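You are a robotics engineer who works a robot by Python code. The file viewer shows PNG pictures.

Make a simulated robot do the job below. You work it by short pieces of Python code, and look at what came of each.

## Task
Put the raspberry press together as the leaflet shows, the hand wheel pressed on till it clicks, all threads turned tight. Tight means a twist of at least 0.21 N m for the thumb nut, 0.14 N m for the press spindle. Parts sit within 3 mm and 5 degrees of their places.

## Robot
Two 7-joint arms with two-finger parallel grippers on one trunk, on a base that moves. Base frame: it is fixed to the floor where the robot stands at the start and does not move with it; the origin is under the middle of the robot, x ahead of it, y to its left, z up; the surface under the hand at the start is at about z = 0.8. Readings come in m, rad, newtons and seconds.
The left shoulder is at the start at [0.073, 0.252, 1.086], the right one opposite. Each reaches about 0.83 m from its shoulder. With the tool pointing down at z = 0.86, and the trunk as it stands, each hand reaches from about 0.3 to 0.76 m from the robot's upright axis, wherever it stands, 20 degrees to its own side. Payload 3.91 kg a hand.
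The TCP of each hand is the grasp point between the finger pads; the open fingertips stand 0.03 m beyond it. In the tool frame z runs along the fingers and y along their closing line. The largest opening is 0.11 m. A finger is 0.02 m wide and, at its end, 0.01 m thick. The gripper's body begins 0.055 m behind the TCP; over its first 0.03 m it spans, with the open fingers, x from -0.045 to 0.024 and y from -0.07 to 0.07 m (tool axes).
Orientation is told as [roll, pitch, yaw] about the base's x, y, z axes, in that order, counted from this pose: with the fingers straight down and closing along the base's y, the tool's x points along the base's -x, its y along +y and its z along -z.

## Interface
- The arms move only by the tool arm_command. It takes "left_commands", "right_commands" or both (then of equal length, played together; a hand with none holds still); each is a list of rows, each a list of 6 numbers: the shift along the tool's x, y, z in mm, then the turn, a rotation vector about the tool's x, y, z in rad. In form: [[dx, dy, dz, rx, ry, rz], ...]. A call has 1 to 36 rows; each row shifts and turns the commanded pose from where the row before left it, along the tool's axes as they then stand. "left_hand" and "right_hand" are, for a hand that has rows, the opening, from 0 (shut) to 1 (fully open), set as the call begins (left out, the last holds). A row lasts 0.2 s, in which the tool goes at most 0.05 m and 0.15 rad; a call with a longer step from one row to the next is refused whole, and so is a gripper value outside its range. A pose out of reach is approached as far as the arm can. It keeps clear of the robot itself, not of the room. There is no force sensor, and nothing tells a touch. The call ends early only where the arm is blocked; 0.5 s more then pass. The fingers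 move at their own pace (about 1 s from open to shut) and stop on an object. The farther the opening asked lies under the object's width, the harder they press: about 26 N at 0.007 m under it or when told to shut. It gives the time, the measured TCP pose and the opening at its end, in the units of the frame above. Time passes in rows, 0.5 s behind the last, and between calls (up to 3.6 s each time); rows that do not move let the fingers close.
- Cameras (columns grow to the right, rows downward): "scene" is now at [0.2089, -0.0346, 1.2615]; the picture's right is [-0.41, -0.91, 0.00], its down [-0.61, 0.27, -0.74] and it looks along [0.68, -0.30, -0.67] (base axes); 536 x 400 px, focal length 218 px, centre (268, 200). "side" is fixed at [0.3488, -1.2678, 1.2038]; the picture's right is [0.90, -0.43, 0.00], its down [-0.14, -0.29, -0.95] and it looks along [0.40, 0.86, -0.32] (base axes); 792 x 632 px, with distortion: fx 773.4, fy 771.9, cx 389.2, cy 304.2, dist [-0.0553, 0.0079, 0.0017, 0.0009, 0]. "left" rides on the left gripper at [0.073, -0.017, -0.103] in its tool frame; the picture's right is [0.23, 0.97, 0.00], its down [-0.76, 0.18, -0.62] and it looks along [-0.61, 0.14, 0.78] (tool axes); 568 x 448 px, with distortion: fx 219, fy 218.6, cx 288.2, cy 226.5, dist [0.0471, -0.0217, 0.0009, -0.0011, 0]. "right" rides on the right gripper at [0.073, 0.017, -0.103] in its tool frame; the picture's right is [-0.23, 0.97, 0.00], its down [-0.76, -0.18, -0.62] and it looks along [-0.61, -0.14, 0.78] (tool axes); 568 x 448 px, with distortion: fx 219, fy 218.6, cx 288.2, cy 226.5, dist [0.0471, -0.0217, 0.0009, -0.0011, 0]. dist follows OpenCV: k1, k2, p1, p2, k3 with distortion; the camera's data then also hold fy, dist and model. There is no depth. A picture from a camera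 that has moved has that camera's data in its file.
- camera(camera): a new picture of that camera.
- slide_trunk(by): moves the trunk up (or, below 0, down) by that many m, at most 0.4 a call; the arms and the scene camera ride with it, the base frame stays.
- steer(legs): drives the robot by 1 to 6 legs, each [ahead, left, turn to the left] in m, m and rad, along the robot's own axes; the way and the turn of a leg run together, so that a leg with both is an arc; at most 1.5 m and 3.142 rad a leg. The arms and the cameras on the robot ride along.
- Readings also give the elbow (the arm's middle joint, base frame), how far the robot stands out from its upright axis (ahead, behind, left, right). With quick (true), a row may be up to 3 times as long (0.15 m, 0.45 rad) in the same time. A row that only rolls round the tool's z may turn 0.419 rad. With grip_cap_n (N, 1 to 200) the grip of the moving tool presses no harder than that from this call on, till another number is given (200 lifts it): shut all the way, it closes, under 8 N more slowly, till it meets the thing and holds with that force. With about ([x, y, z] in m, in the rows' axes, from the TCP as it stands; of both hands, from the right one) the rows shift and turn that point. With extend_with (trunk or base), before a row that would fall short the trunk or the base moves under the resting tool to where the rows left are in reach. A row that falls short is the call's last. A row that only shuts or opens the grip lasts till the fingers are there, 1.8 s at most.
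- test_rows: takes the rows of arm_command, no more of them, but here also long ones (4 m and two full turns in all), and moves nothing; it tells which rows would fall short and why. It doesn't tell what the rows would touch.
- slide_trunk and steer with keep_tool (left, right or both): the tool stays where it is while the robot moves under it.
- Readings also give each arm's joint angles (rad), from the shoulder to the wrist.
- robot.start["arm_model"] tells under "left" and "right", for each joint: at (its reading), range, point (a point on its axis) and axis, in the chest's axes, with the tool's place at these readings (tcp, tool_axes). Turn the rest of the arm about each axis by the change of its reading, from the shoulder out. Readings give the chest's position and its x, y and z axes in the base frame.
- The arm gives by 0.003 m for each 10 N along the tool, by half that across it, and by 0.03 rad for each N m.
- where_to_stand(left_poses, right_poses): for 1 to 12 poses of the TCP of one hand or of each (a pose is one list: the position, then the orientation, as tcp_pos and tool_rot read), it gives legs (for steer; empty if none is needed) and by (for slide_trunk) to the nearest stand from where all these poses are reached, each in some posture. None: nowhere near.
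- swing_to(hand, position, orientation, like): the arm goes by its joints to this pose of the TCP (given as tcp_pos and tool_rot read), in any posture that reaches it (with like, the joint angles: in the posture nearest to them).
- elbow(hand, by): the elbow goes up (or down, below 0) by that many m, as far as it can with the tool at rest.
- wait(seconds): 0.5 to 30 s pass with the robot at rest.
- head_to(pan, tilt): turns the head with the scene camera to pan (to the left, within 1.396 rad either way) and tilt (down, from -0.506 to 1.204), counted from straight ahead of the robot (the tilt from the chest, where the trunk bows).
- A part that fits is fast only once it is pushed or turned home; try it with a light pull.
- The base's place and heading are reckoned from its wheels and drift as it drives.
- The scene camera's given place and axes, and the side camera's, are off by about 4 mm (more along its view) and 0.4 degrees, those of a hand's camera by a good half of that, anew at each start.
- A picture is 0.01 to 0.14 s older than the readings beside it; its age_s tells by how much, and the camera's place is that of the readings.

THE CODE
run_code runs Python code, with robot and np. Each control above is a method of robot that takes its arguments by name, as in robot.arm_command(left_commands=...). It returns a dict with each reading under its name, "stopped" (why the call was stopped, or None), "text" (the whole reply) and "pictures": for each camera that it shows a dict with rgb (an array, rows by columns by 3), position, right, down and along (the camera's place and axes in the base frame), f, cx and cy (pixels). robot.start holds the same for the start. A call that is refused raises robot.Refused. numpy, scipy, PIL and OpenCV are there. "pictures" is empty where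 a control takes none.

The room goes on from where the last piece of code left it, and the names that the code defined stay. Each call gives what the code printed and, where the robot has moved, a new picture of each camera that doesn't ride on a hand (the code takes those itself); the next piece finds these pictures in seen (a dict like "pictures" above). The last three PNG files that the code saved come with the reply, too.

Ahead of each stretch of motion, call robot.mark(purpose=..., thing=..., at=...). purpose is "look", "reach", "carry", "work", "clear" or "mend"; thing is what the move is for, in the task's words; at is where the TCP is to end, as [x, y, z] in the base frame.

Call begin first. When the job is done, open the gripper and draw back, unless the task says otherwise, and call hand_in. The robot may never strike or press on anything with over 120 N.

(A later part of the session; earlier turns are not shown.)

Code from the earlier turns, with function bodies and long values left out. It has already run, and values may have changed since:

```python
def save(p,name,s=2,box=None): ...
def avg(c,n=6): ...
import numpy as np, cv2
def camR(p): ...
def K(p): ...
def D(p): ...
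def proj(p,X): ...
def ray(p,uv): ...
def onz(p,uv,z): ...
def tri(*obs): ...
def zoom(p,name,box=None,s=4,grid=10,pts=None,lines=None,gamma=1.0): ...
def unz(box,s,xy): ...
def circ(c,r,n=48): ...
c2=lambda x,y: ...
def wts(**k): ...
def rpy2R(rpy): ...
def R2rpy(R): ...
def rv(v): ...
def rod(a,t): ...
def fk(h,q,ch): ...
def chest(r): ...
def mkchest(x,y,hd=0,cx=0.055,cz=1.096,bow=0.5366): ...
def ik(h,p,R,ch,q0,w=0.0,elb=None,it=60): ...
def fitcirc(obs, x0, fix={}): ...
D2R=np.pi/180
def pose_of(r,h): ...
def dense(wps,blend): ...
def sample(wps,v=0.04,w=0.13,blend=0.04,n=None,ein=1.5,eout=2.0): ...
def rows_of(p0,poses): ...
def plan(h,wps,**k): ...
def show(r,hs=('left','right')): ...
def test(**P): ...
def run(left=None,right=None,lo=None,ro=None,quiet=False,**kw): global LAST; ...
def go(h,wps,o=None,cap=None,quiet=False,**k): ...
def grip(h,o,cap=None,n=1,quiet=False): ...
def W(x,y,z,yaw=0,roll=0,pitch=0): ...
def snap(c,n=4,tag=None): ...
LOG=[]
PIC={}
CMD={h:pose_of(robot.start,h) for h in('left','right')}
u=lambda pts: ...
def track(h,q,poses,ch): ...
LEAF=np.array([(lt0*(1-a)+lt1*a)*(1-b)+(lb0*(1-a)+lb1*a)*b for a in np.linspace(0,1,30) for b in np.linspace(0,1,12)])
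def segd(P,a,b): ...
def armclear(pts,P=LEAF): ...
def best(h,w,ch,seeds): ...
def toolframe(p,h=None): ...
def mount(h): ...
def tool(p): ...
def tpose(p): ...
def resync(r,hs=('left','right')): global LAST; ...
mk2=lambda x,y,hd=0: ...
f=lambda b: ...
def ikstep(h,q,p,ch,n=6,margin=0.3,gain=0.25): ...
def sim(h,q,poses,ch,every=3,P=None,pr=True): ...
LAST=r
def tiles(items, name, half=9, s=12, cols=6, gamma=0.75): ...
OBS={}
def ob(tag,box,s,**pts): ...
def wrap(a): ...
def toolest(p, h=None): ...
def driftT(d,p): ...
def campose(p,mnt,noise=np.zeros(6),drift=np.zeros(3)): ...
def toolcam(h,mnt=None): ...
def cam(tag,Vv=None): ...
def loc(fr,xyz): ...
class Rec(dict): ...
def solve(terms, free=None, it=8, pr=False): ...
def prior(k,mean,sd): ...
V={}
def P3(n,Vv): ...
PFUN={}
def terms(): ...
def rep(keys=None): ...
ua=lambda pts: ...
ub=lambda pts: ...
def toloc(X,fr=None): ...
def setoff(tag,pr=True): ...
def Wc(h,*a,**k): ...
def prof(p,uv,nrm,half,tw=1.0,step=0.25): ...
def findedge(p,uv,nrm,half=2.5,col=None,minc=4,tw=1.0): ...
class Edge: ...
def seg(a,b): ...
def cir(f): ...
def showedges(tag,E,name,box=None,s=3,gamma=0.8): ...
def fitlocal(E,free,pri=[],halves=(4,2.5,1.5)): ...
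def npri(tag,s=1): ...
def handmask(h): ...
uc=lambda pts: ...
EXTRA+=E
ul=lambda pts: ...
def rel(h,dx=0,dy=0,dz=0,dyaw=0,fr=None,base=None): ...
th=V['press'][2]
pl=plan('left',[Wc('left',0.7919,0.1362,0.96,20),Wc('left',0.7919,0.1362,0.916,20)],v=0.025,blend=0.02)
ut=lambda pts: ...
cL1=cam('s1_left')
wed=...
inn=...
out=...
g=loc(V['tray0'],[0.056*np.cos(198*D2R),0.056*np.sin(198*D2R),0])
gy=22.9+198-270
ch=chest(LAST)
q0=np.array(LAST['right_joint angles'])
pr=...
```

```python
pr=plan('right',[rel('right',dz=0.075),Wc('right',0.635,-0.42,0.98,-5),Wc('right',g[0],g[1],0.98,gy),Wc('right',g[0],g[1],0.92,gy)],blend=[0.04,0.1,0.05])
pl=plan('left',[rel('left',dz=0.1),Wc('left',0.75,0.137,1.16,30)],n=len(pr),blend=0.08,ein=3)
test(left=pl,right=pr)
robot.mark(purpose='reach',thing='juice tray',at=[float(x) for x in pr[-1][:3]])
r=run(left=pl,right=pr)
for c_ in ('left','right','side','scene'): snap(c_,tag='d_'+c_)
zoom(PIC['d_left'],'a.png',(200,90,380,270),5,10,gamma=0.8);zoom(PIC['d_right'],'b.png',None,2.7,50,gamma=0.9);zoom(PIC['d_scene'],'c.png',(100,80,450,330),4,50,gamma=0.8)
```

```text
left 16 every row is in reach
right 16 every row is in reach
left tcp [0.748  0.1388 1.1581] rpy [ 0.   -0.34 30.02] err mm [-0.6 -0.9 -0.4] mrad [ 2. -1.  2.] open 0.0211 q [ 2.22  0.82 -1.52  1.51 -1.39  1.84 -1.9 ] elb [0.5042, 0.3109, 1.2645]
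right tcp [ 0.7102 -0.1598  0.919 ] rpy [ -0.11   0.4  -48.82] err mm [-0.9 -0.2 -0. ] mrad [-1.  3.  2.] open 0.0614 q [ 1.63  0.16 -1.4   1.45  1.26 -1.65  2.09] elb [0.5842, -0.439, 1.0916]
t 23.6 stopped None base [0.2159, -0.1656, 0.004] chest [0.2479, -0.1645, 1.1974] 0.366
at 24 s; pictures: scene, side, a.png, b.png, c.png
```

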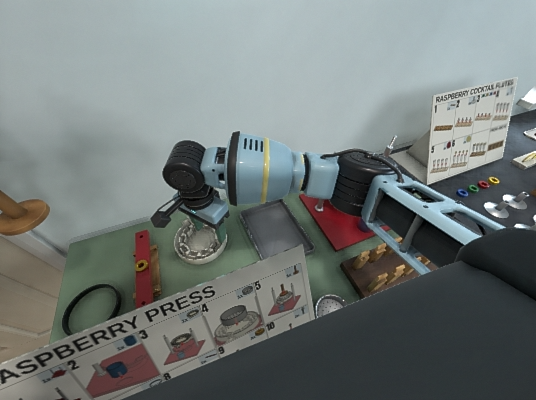

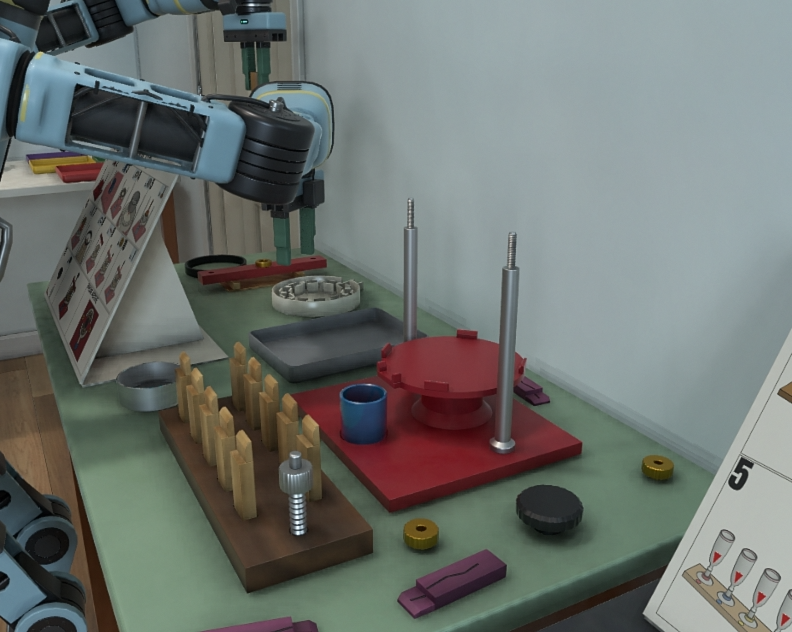

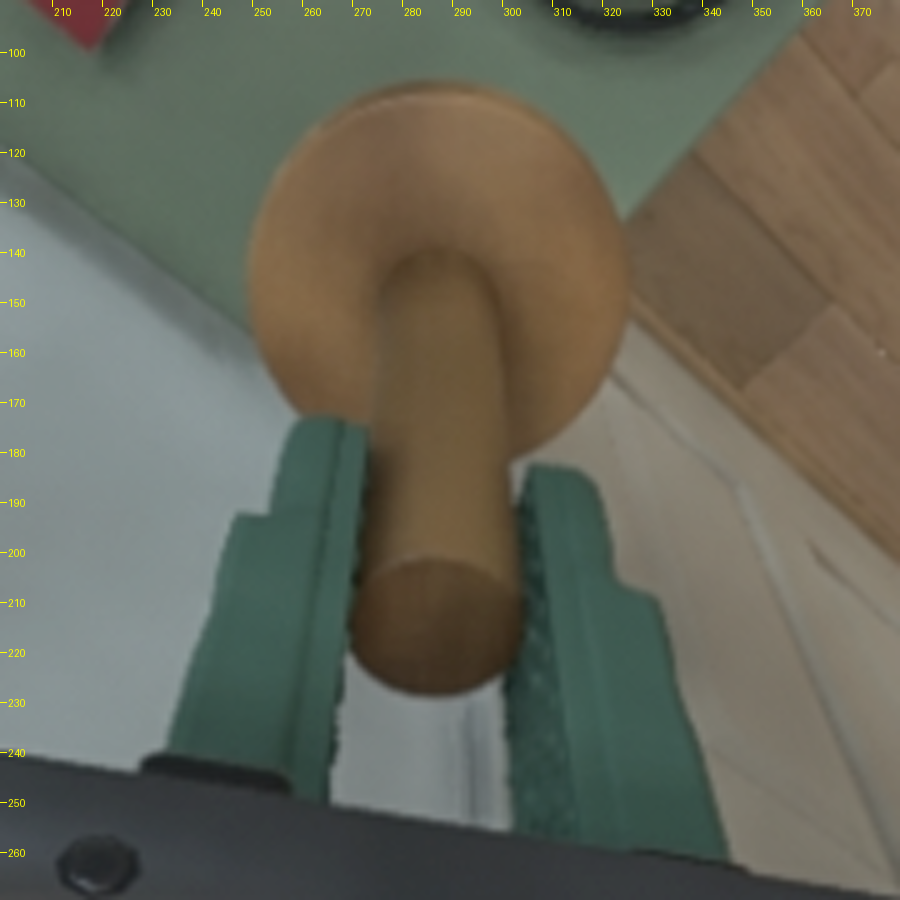

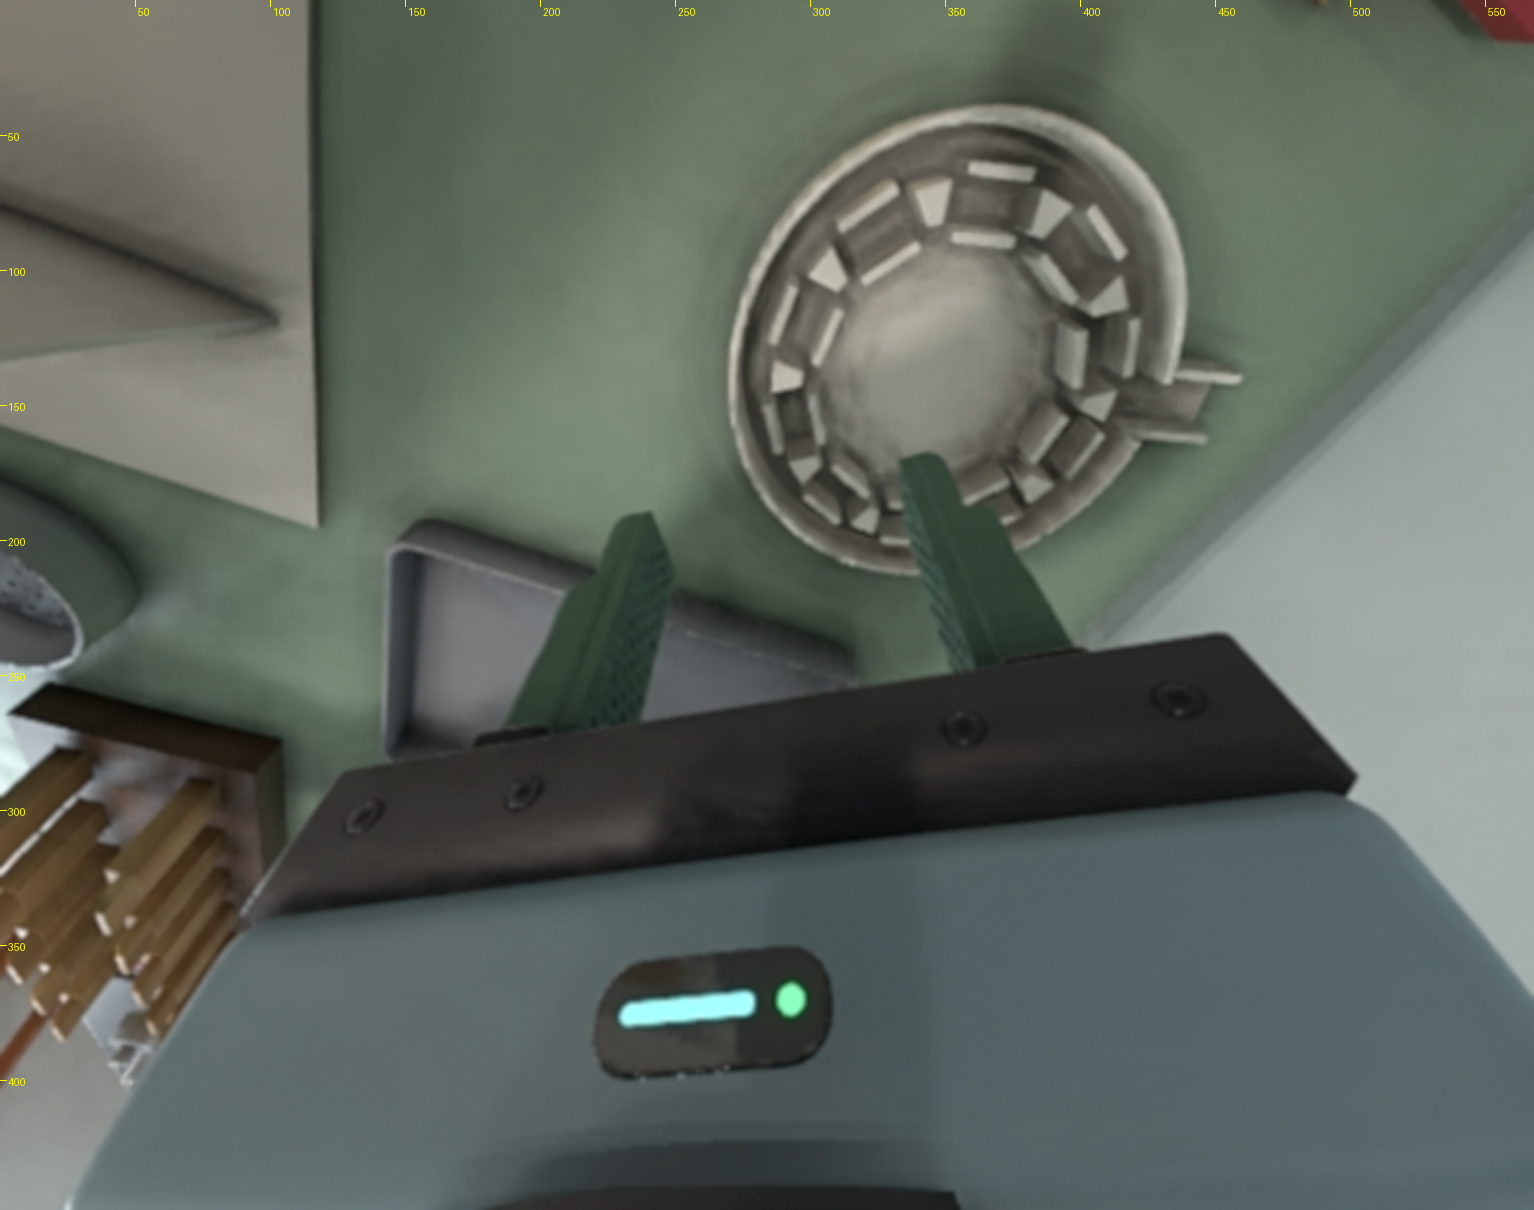

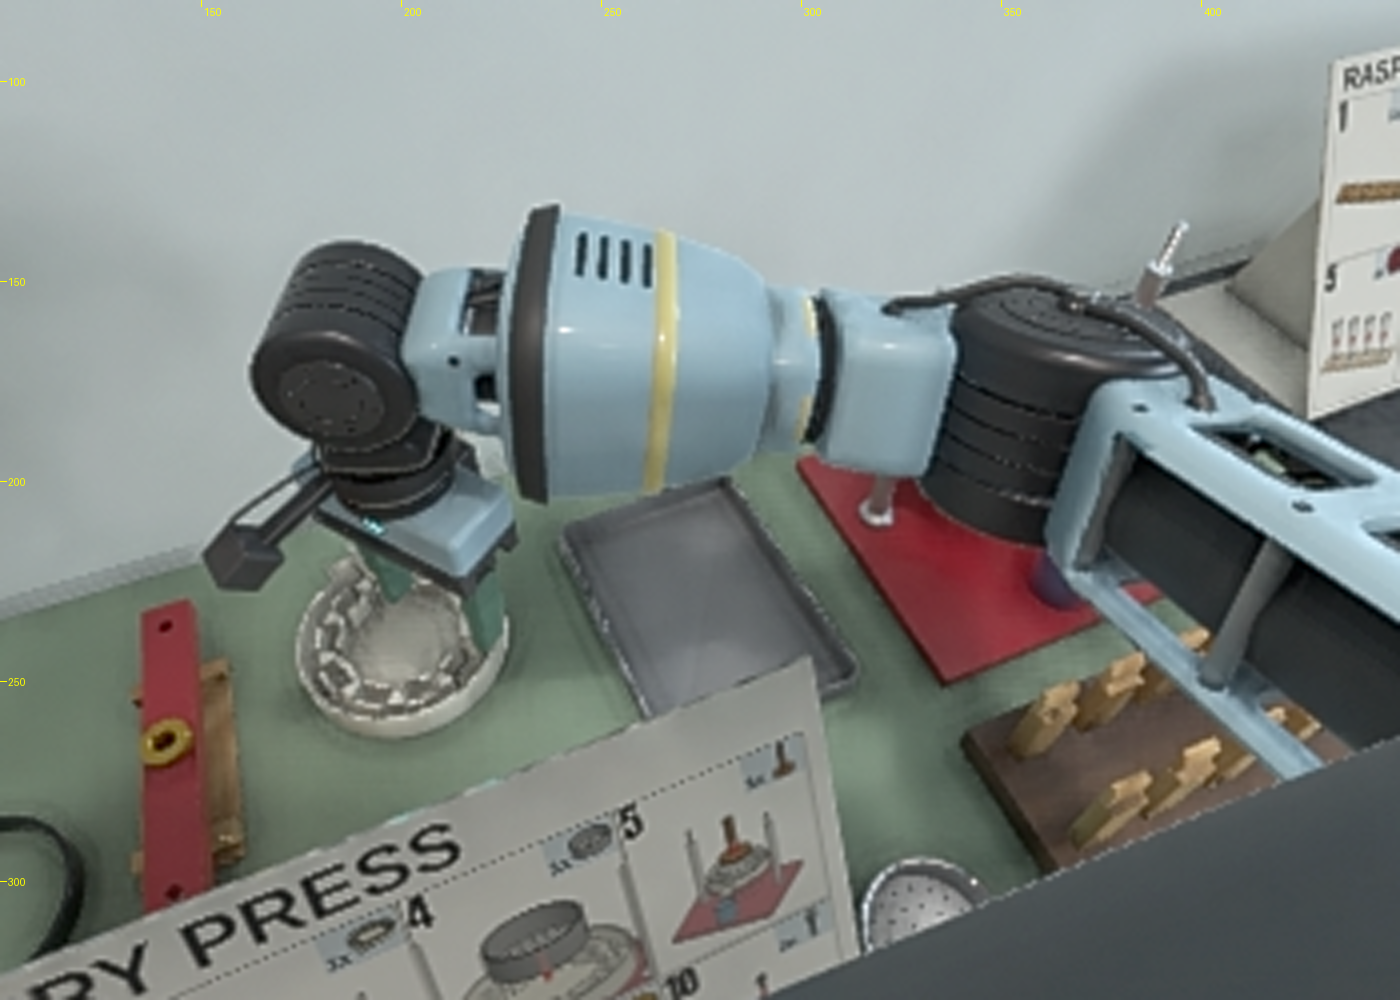

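```python
zoom(PIC['d_right'],'a.png',(260,30,470,220),7.5,10,gamma=1.1)
```

```text
at 24 s; pictures: a.png
```

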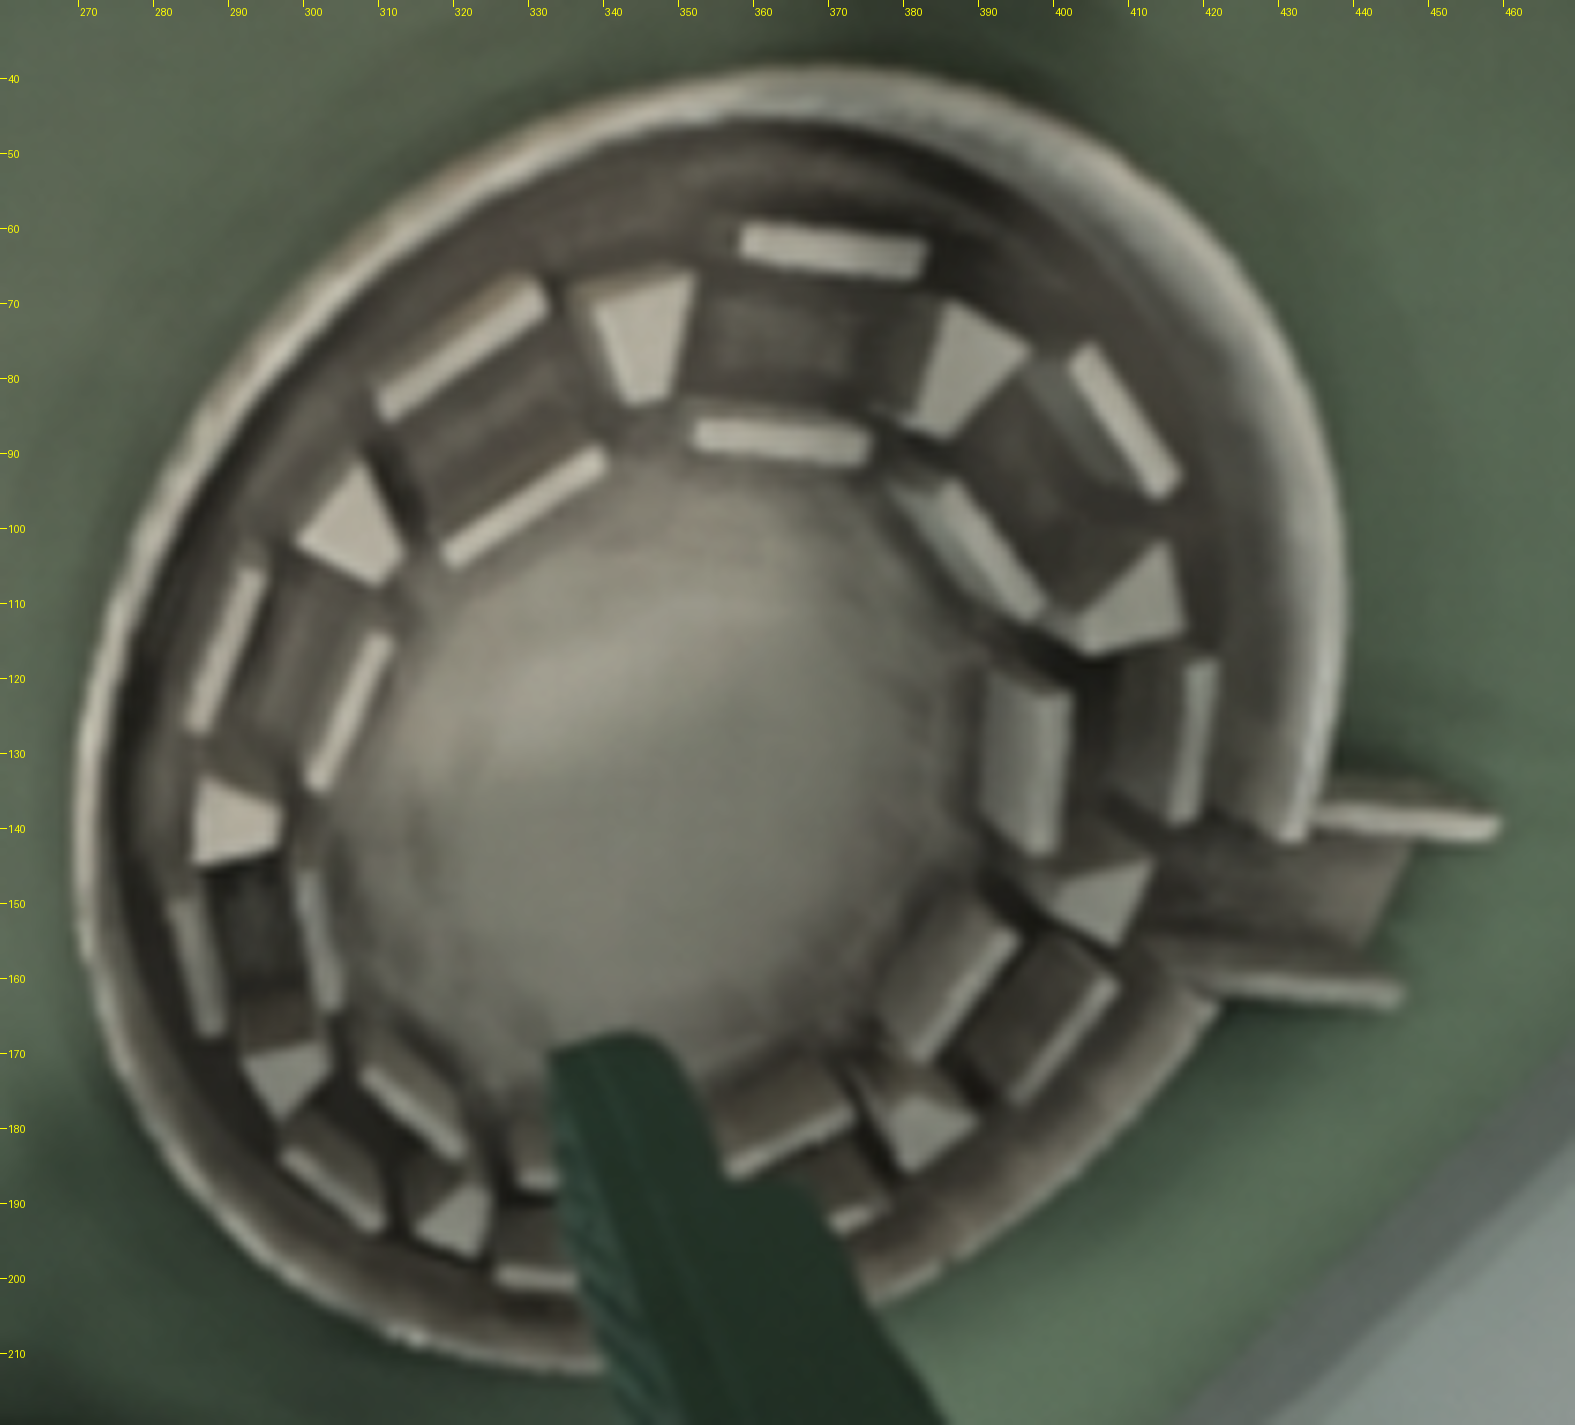

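```python
V['tdim']=np.array([0.0424,0.0583,0.019,0.071,0.025]) # ri, ro, wall top, rim radius, rim top
def polar(r,a,z=0): return np.array([r*np.cos(a*D2R),r*np.sin(a*D2R),z])
for k in range(10):
    PFUN['t0i%d'%k]=lambda Vv,k=k:loc(Vv['tray0'],polar(Vv['tdim'][0],18+36*k,Vv['zt'][0]+Vv['tdim'][2]))
    PFUN['t0o%d'%k]=lambda Vv,k=k:loc(Vv['tray0'],polar(Vv['tdim'][1],18+36*k,Vv['zt'][0]+Vv['tdim'][2]))
ob('d_right',(260,30),7.5,t0o0=(1195,742),t0o1=(1125,422),t0o2=(833,252),t0o3=(462,352),t0o4=(227,652),t0o5=(198,967),t0o6=(333,1190),t0o9=(1065,1040),
   t0i0=(1052,772),t0i1=(992,552),t0i2=(782,442),t0i3=(525,508),t0i4=(350,713),t0i5=(321,940),t0i6=(414,1113),t0i8=(790,1142),t0i9=(965,995))
ob('d_right',(0,0),2.7,rackBL=(253,772),rackBLb=(281,741),rackFLb=(47,683),rackFL=(9,712))
for k,(a_,b_) in enumerate(zip([(470,817),(573,952),(718,997),(848,930),(925,773),(910,583),(803,425),(643,375),(497,460),(436,628)],[(390,865),(535,1045),(728,1097),(905,1008),(1012,798),(1000,537),(853,313),(628,241),(428,360),(343,603)])):
    if k in (0,1,8,9): continue
    OBS[('s1_left','t0i%d'%k)]=ut(a_); OBS[('s1_left','t0o%d'%k)]=ut(b_)
solve(terms(),pr=True)
rimtop=lambda Vv:(np.r_[Vv['tray0'][:2],Vv['zt'][0]+Vv['tdim'][4]],Vv['tdim'][3])
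rimbot=lambda Vv:(np.r_[Vv['tray0'][:2],Vv['zt'][0]],Vv['tdim'][3])
E=[Edge('d_right',cir(rimtop),np.radians(np.r_[np.linspace(205,270,12),np.linspace(325,365,8)])),Edge('d_right',cir(rimbot),np.radians(np.linspace(70,125,10))),
   Edge('s0_side',cir(rimtop),np.radians(np.linspace(60,150,14)))]
for hf in (3,2):
    for e in E: e.find(hf)
    solve(terms()+E,pr=True,it=3)
EXTRA+=E; print([(len(e.t),e.res().std().round(2)) for e in E])
rep(['m_right','tray0','tdim','zt','press','pdim','d_1','n_d_right']); setoff('d_right')
showedges('d_right',E,'a.png',(260,30,470,220),4)
g=loc(V['tray0'],polar(0.056,198)); gy=V['tray0'][2]/D2R+198-270; print(g,gy,cam('d_right')['tool'][0])
cD=cam('d_right'); ud=lambda pts:unz((260,30),7.5,pts); zw=V['zt'][0]+V['tdim'][2]
def sock(X,k): return (toloc(X,V['tray0'])@rv([0,0,(18+36*k)*D2R]))[:,:2].round(4).tolist()
print('outer wall',sock(onz(cD,ud([(742,222),(927,243),(917,281),(739,258)]),zw),2))
print('inner wall',sock(onz(cD,ud([(695,418),(872,431),(866,466),(692,451)]),zw),2))
print('wedges',sock(onz(cD,ud([(695,272),(668,402),(945,298),(913,425)]),zw),2))
print('spout',toloc(onz(cD,ud([(1502,817),(1400,1008),(1310,803)]),zw),V['tray0']))
```

```text
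cost 99.2 n 397 unknown 155
cost 107.7 n 437 unknown 155
cost 107.5 n 438 unknown 155
[(19, np.float64(0.23)), (8, np.float64(1.04)), (14, np.float64(0.14))]
m_right [ 0.0011  0.0008 -0.0007 -0.0008 -0.0023 -0.0056] +- [0.4 0.4 0.6 1.7 1.5 1.5]
tray0 [ 0.7543 -0.1267  0.4049] +- [1.  0.9 2.5]
tdim [0.0427 0.0582 0.0208 0.072  0.0232] +- [0.2 0.3 1.1 0.3 0.8]
zt [0.7991] +- [0.6]
press [ 0.7429 -0.5957  0.0479] +- [0.9 0.7 2. ]
pdim [-0.144   0.0798  0.1241  0.8131 -0.1083  0.0946  1.0361  1.0017] +- [0.5 0.8 0.3 0.6 0.6 0.4 0.8 0.8]
d_1 [ 0.0007 -0.0029  0.0005] +- [0.7 0.9 1.4]
n_d_right [-0.0002  0.0003  0.0002 -0.0004  0.0004 -0.0003] +- [0.5 0.6 0.5 1.  1.  0.9]
off right [ 0.8 -2.1 -1.  -1.   3.8  2.7]
[ 0.7122 -0.1636  0.    ] -48.80323922873134 [ 0.7119 -0.1617  0.918 ]
outer wall [[0.0596, 0.0093], [0.0595, -0.0089], [0.0566, -0.009], [0.0569, 0.0088]]
inner wall [[0.0438, 0.0095], [0.0442, -0.0089], [0.0412, -0.0093], [0.041, 0.009]]
wedges [[0.0555, 0.0128], [0.0449, 0.0126], [0.0555, -0.0122], [0.045, -0.0129]]
spout [[ 0.0942  0.013   0.8199]
 [ 0.0949 -0.0101  0.8199]
 [ 0.0715  0.0127  0.8199]]
at 24 s; pictures: a.png
```

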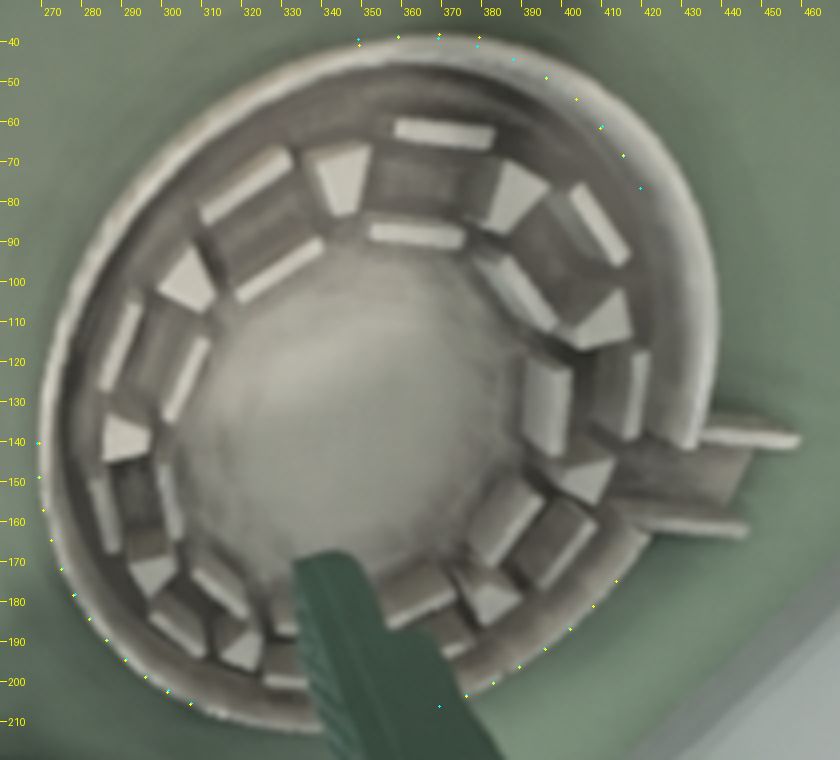

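```python
EXTRA.remove(E[1]); solve(terms(),pr=True); rep(['tray0','tdim']); setoff('d_right')
g=loc(V['tray0'],polar(0.0566,198)); gy=V['tray0'][2]/D2R+198-270
robot.mark(purpose='reach',thing='juice tray',at=[float(g[0]),float(g[1]),0.837])
r=go('right',[Wc('right',g[0],g[1],0.88,gy),Wc('right',g[0],g[1],0.837,gy)],o=0.048,v=0.025,blend=0.02)
snap('right',tag='e_right0')
r=grip('right',0.0,cap=30)
for c_ in ('right','side'): snap(c_,tag='e_'+c_)
zoom(PIC['e_right0'],'a.png',(220,30,540,290),4,10,gamma=1);zoom(PIC['e_right'],'b.png',(220,30,540,290),4,10,gamma=1)
```

```text
cost 102.9 n 430 unknown 155
tray0 [ 0.7542 -0.1266  0.4049] +- [1.  0.9 2.5]
tdim [0.0427 0.0582 0.021  0.0724 0.0227] +- [0.3 0.3 1.2 0.6 1. ]
off right [ 0.8 -2.1 -0.9 -1.   3.7  2.7]
right tcp [ 0.7124 -0.1635  0.8386] rpy [  0.17   0.   -48.82] err mm [ 1.5 -1.7  0.7] mrad [2. 4. 2.] open 0.0476 q [ 1.51  0.15 -1.45  1.36  1.15 -1.52  2.04] elb [0.5692, -0.4401, 1.0541]
t 25.1 stopped None base [0.2159, -0.1656, 0.004] chest [0.2478, -0.1646, 1.1974] 0.366
right tcp [ 0.7125 -0.1635  0.8385] rpy [  0.17   0.   -48.82] err mm [ 1.6 -1.7  0.6] mrad [2. 4. 2.] open 0.0306 q [ 1.51  0.15 -1.45  1.36  1.14 -1.52  2.04] elb [0.5692, -0.4401, 1.0541]
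t 25.6 stopped None base [0.2159, -0.1656, 0.004] chest [0.2478, -0.1646, 1.1974] 0.366
at 26 s; pictures: scene, side, a.png, b.png
```

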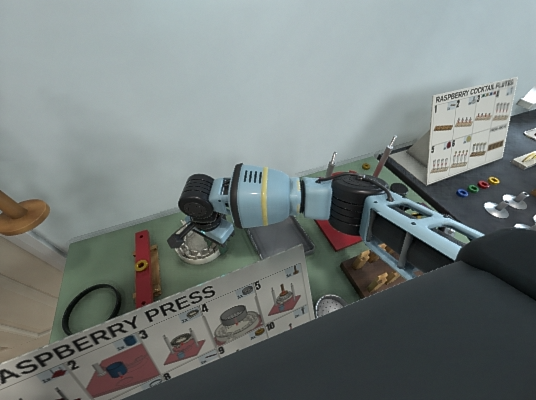

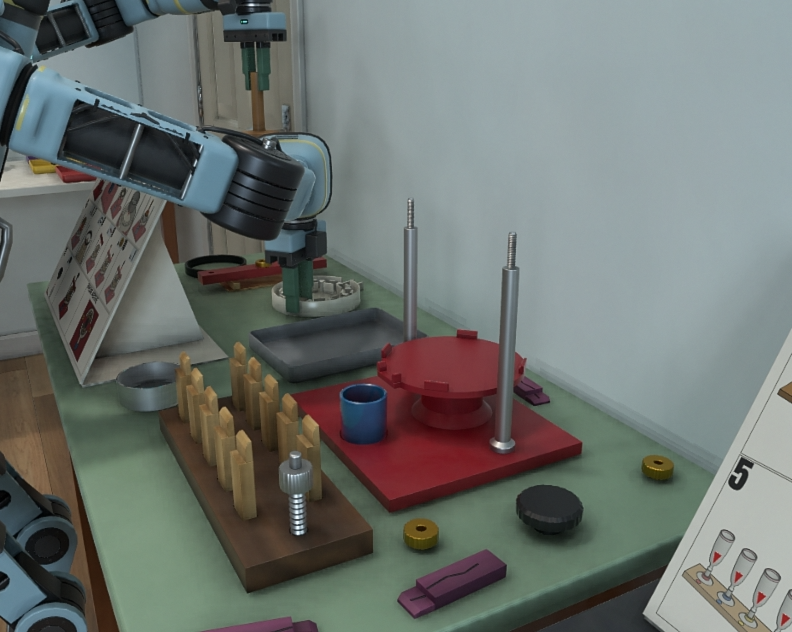

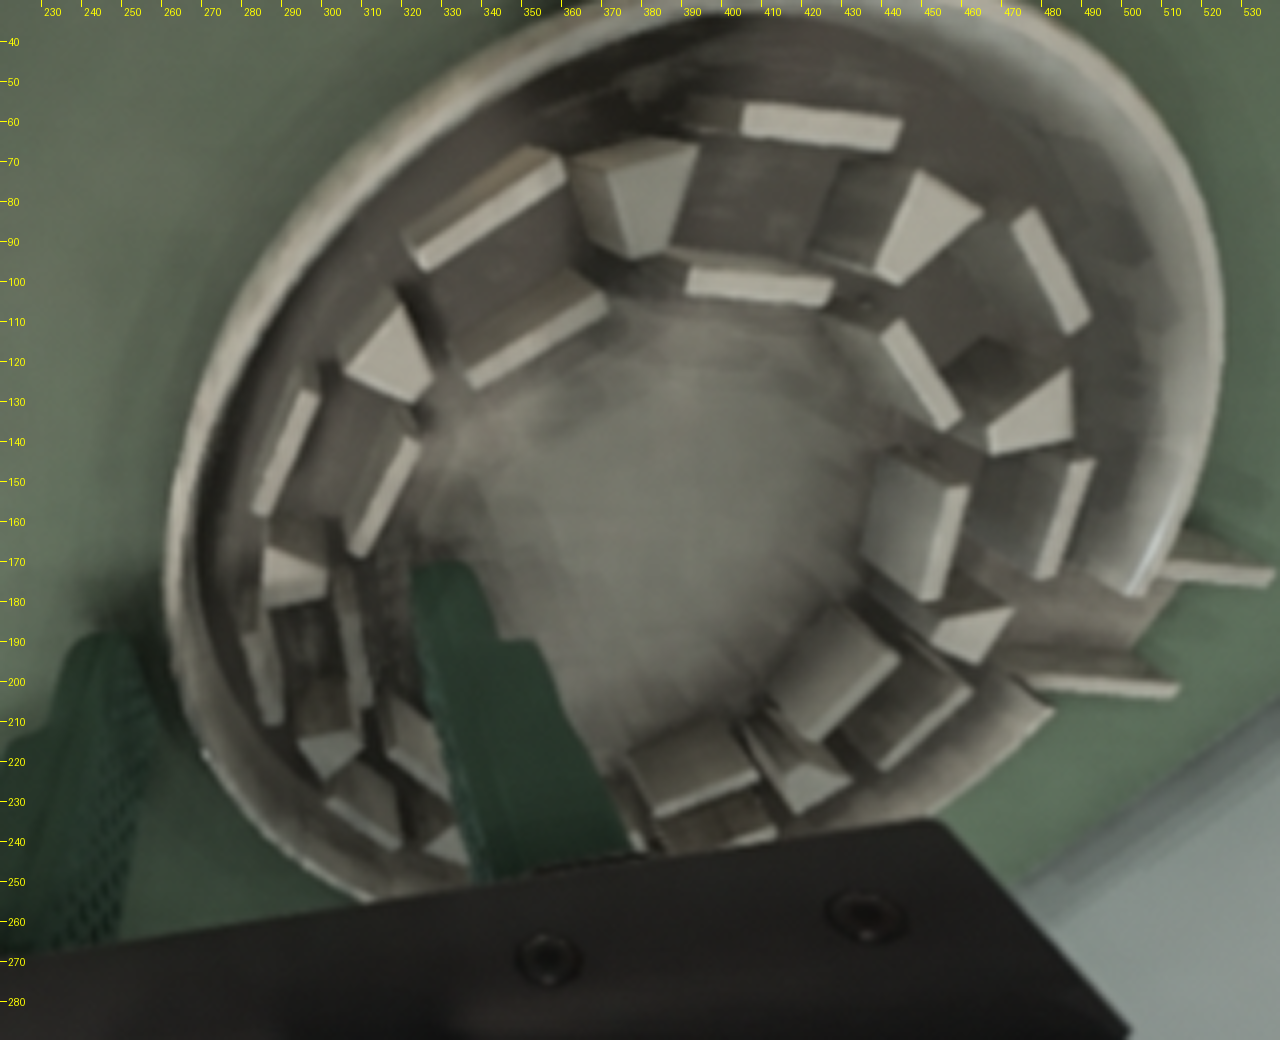

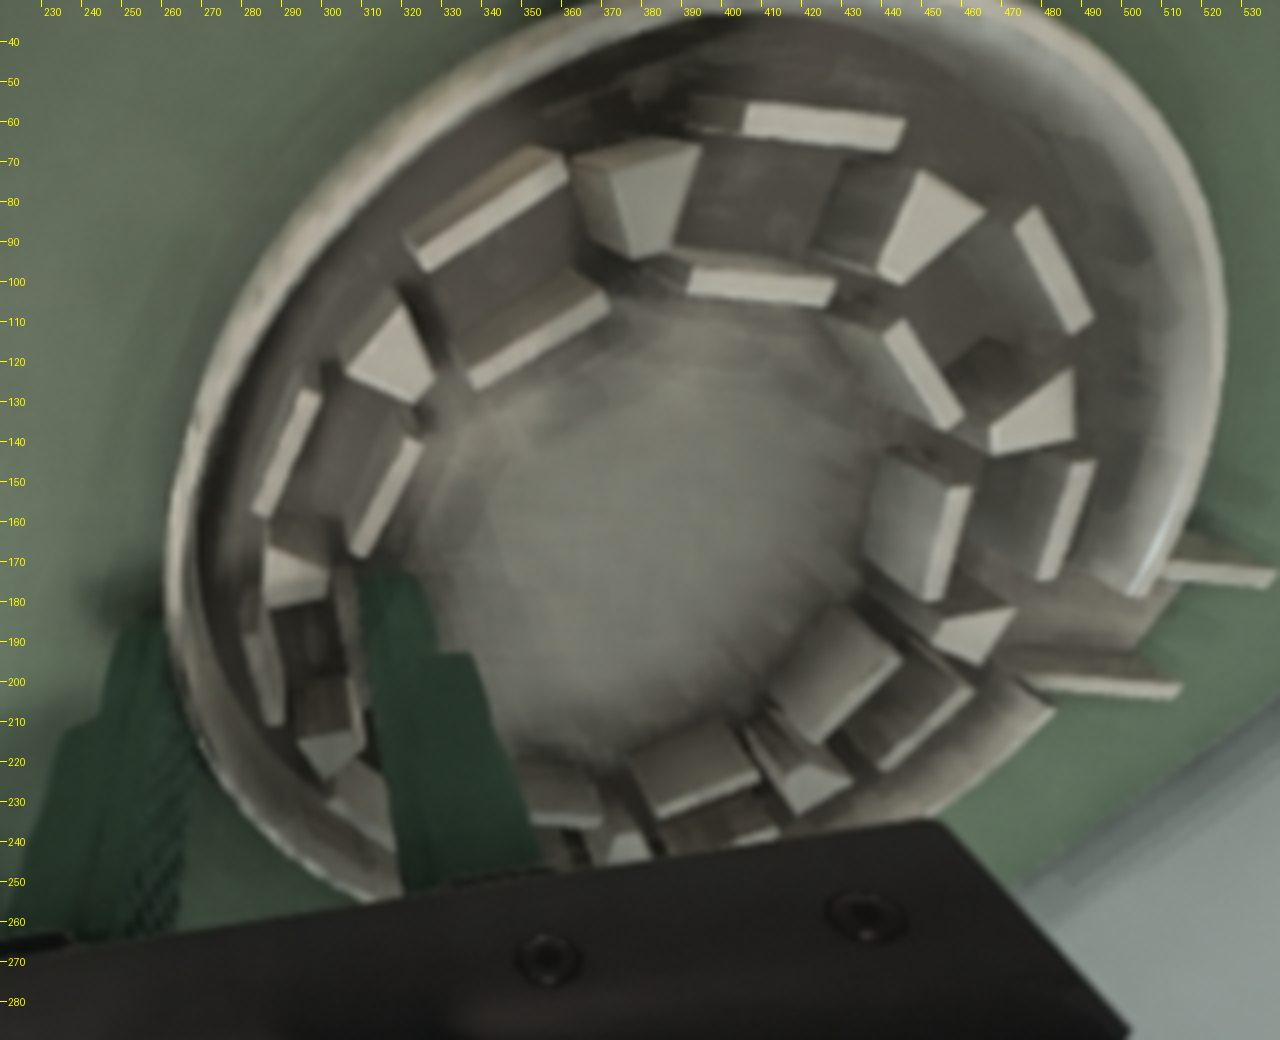

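```python
robot.mark(purpose='carry',thing='juice tray',at=[0.796,-0.575,0.94])
r=go('right',[rel('right',dz=0.09)],v=0.035,eout=1)
snap('right',tag='f_right')
a=PIC['e_right']['rgb'];b=PIC['f_right']['rgb']
def shift(a,b,uv,h=9,sr=8):
    x,y=int(round(uv[0])),int(round(uv[1])); g=lambda im:cv2.GaussianBlur(cv2.cvtColor(im,cv2.COLOR_RGB2GRAY).astype(np.float32),(0,0),0.7)
    A_=g(a)[y-h:y+h+1,x-h:x+h+1]; B_=g(b)[y-h-sr:y+h+sr+1,x-h-sr:x+h+sr+1]
    m=cv2.matchTemplate(B_,A_,cv2.TM_CCOEFF_NORMED); j,i=np.unravel_index(m.argmax(),m.shape)
    f=lambda a,b,c:0.5*(a-c)/(a-2*b+c)
    if 0<i<2*sr and 0<j<2*sr: return np.array([i-sr+f(*m[j,i-1:i+2]),j-sr+f(*m[j-1:j+2,i])]),float(m.max())
    return np.array([i-sr,j-sr]),float(m.max())
for uv in [(383,78),(450,86),(480,135),(462,188),(424,224),(317,119),(293,173)]: print(uv,shift(a,b,uv))
zoom(b,'b.png',(220,10,560,290),4,10,gamma=1)
```

```text
right tcp [ 0.7114 -0.1638  0.9297] rpy [  0.17   0.   -48.82] err mm [ 0.5 -2.   1.8] mrad [2. 4. 2.] open 0.0 q [ 1.64  0.17 -1.37  1.47  1.26 -1.68  2.1 ] elb [0.5884, -0.4466, 1.0978]
t 26.8 stopped None base [0.2159, -0.1656, 0.004] chest [0.2495, -0.1654, 1.1957] 0.368
(383, 78) (array([-1.0911, -6.3023]), 0.4461079239845276)
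(450, 86) (array([8, 8]), 0.35426709055900574)
(480, 135) (array([-8, -2]), 0.5000960826873779)
(462, 188) (array([-8,  5]), 0.2574174702167511)
(424, 224) (array([-8,  8]), 0.3137284517288208)
(317, 119) (array([ 7.359 , -4.2882]), 0.44976678490638733)
(293, 173) (array([ 6, -8]), 0.5751945376396179)
at 27 s; pictures: scene, side, b.png
```

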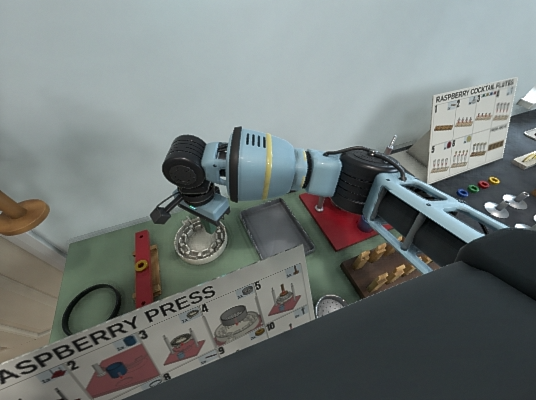

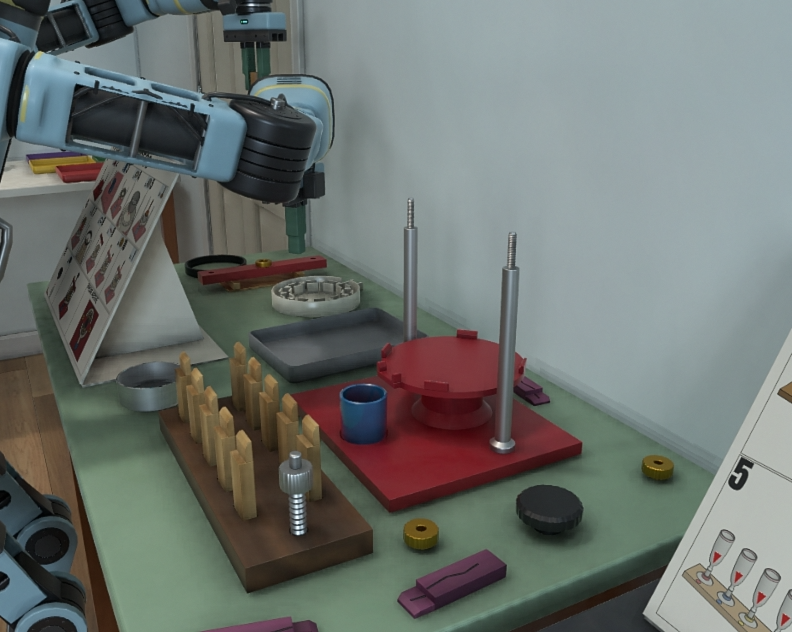

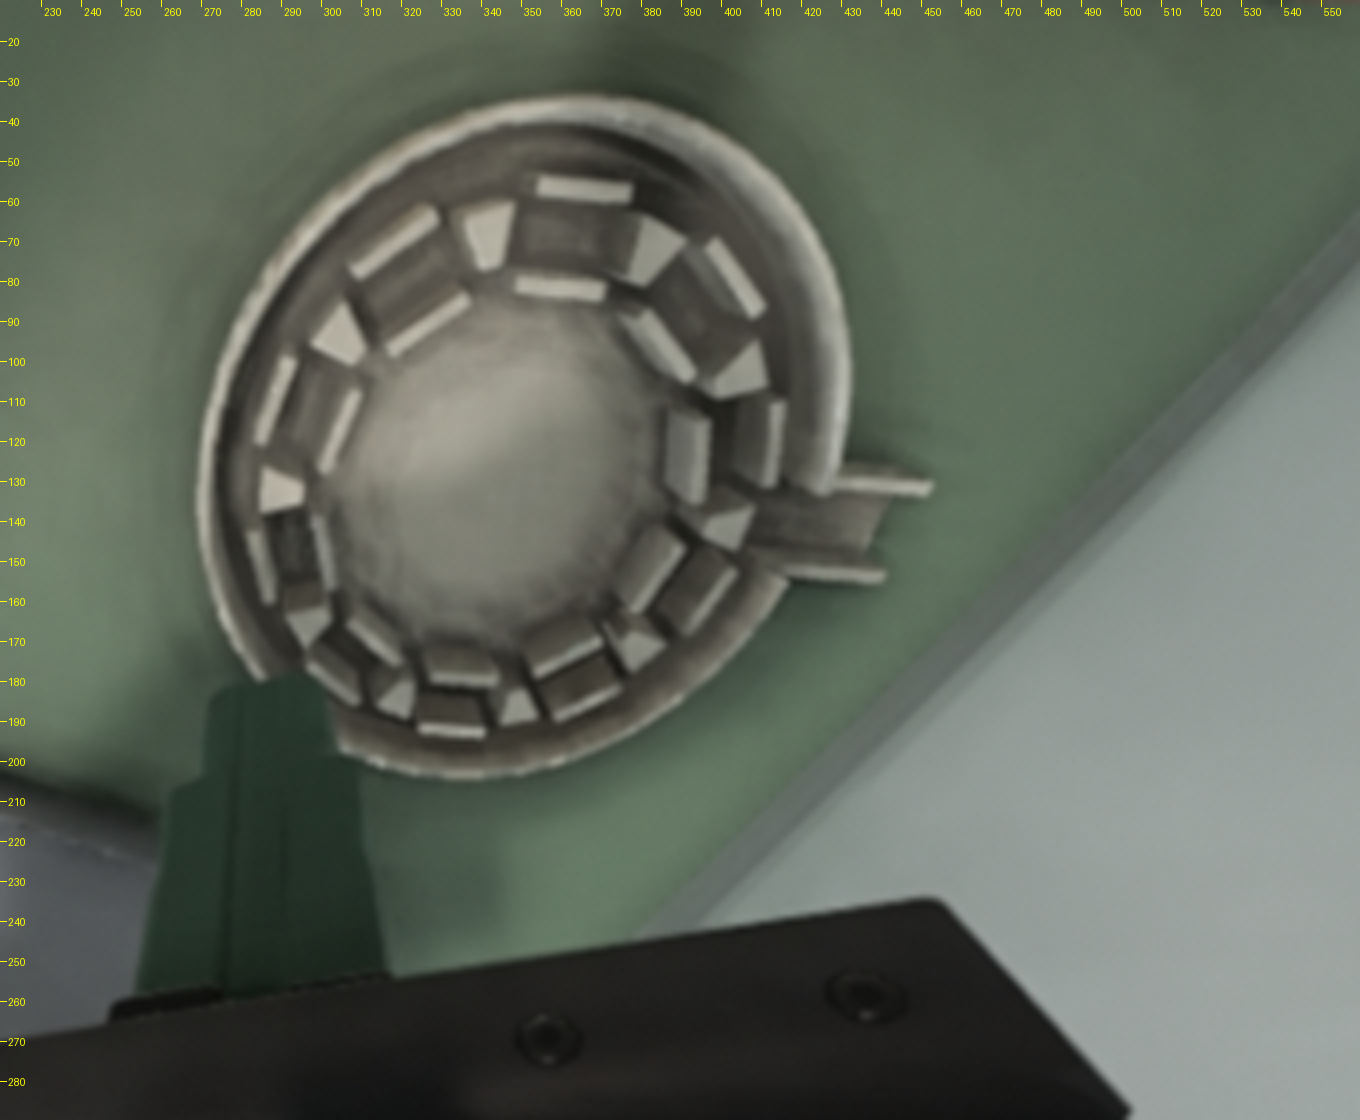

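```python
snap('side',tag='f_side')
for uv in [(285,291),(312,285),(345,290),(356,284),(330,310)]: print(uv,shift(PIC['s0_side']['rgb'],PIC['f_side']['rgb'],uv,h=7,sr=4))
for c_,r_ in LOG[-3:]: print(r_['text']); print()
zoom(PIC['e_side'],'a.png',(255,235,375,325),10,10)
zoom(PIC['f_side'],'b.png',(255,195,375,325),8,10)
zoom(PIC['e_right'],'c.png',(230,150,360,275),10,10,gamma=0.6)
```

```text
(285, 291) (array([-0.1803,  0.3059]), 0.9447914361953735)
(312, 285) (array([0.2111, 0.0535]), 0.948782742023468)
(345, 290) (array([-0.1993,  0.2023]), 0.8814517855644226)
(356, 284) (array([-0.024 ,  0.0466]), 0.9443783164024353)
(330, 310) (array([-2,  4]), 0.9885784387588501)
clock: 25.1
left_tcp_pos: [0.7479, 0.1386, 1.1581]
left_tool_rot: [0.0, -0.006, 0.524]
left_opening: 0.0211
left_joint angles: [2.225, 0.82, -1.525, 1.506, -1.391, 1.838, -1.904]
left_elbow: [0.5042, 0.3109, 1.2645]
right_tcp_pos: [0.7124, -0.1635, 0.8386]
right_tool_rot: [0.003, 0.0, -0.852]
right_opening: 0.0476
right_joint angles: [1.51, 0.15, -1.454, 1.356, 1.147, -1.525, 2.042]
right_elbow: [0.5692, -0.4401, 1.0541]
right joints allow a turn about the tool's z of: [1.571, -5.061]
trunk travel left (down, up): [-0.447, 0.067]
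robot x, y, heading: [0.2159, -0.1656, 0.004]
stands out: [0.581, 0.28, 0.544, 0.339]
chest position: [0.2478, -0.1646, 1.1974]
chest axes: [[0.9337, -0.0006, -0.358], [0.0006, 1.0, 0.0], [0.358, -0.0002, 0.9337]]
head pan, tilt: [-0.351, 0.85]

clock: 25.6
left_tcp_pos: [0.7479, 0.1386, 1.158]
left_tool_rot: [0.0, -0.006, 0.524]
left_opening: 0.0211
left_joint angles: [2.225, 0.82, -1.525, 1.506, -1.391, 1.838, -1.904]
left_elbow: [0.5042, 0.3109, 1.2645]
right_tcp_pos: [0.7125, -0.1635, 0.8385]
right_tool_rot: [0.003, 0.0, -0.852]
right_opening: 0.0306
right_joint angles: [1.51, 0.15, -1.454, 1.356, 1.145, -1.525, 2.04]
right_elbow: [0.5692, -0.4401, 1.0541]
right joints allow a turn about the tool's z of: [1.571, -5.061]
trunk travel left (down, up): [-0.447, 0.067]
robot x, y, heading: [0.2159, -0.1656, 0.004]
stands out: [0.581, 0.28, 0.544, 0.339]
chest position: [0.2478, -0.1646, 1.1974]
chest axes: [[0.9337, -0.0006, -0.358], [0.0006, 1.0, 0.0], [0.358, -0.0002, 0.9337]]
head pan, tilt: [-0.351, 0.85]

clock: 26.8
left_tcp_pos: [0.7478, 0.1386, 1.1579]
left_tool_rot: [0.0, -0.006, 0.524]
left_opening: 0.0211
left_joint angles: [2.227, 0.82, -1.524, 1.506, -1.391, 1.838, -1.904]
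left_elbow: [0.5051, 0.3116, 1.2618]
right_tcp_pos: [0.7114, -0.1638, 0.9297]
right_tool_rot: [0.003, 0.0, -0.852]
right_opening: 0.0
right_joint angles: [1.639, 0.173, -1.374, 1.468, 1.257, -1.676, 2.1]
right_elbow: [0.5884, -0.4466, 1.0978]
right joints allow a turn about the tool's z of: [1.047, -5.061]
trunk travel left (down, up): [-0.447, 0.067]
robot x, y, heading: [0.2159, -0.1656, 0.004]
stands out: [0.581, 0.28, 0.544, 0.347]
chest position: [0.2495, -0.1654, 1.1957]
chest axes: [[0.9332, -0.0006, -0.3593], [0.0006, 1.0, 0.0], [0.3593, -0.0002, 0.9332]]
head pan, tilt: [-0.351, 0.85]
at 27 s; pictures: a.png, b.png, c.png
```

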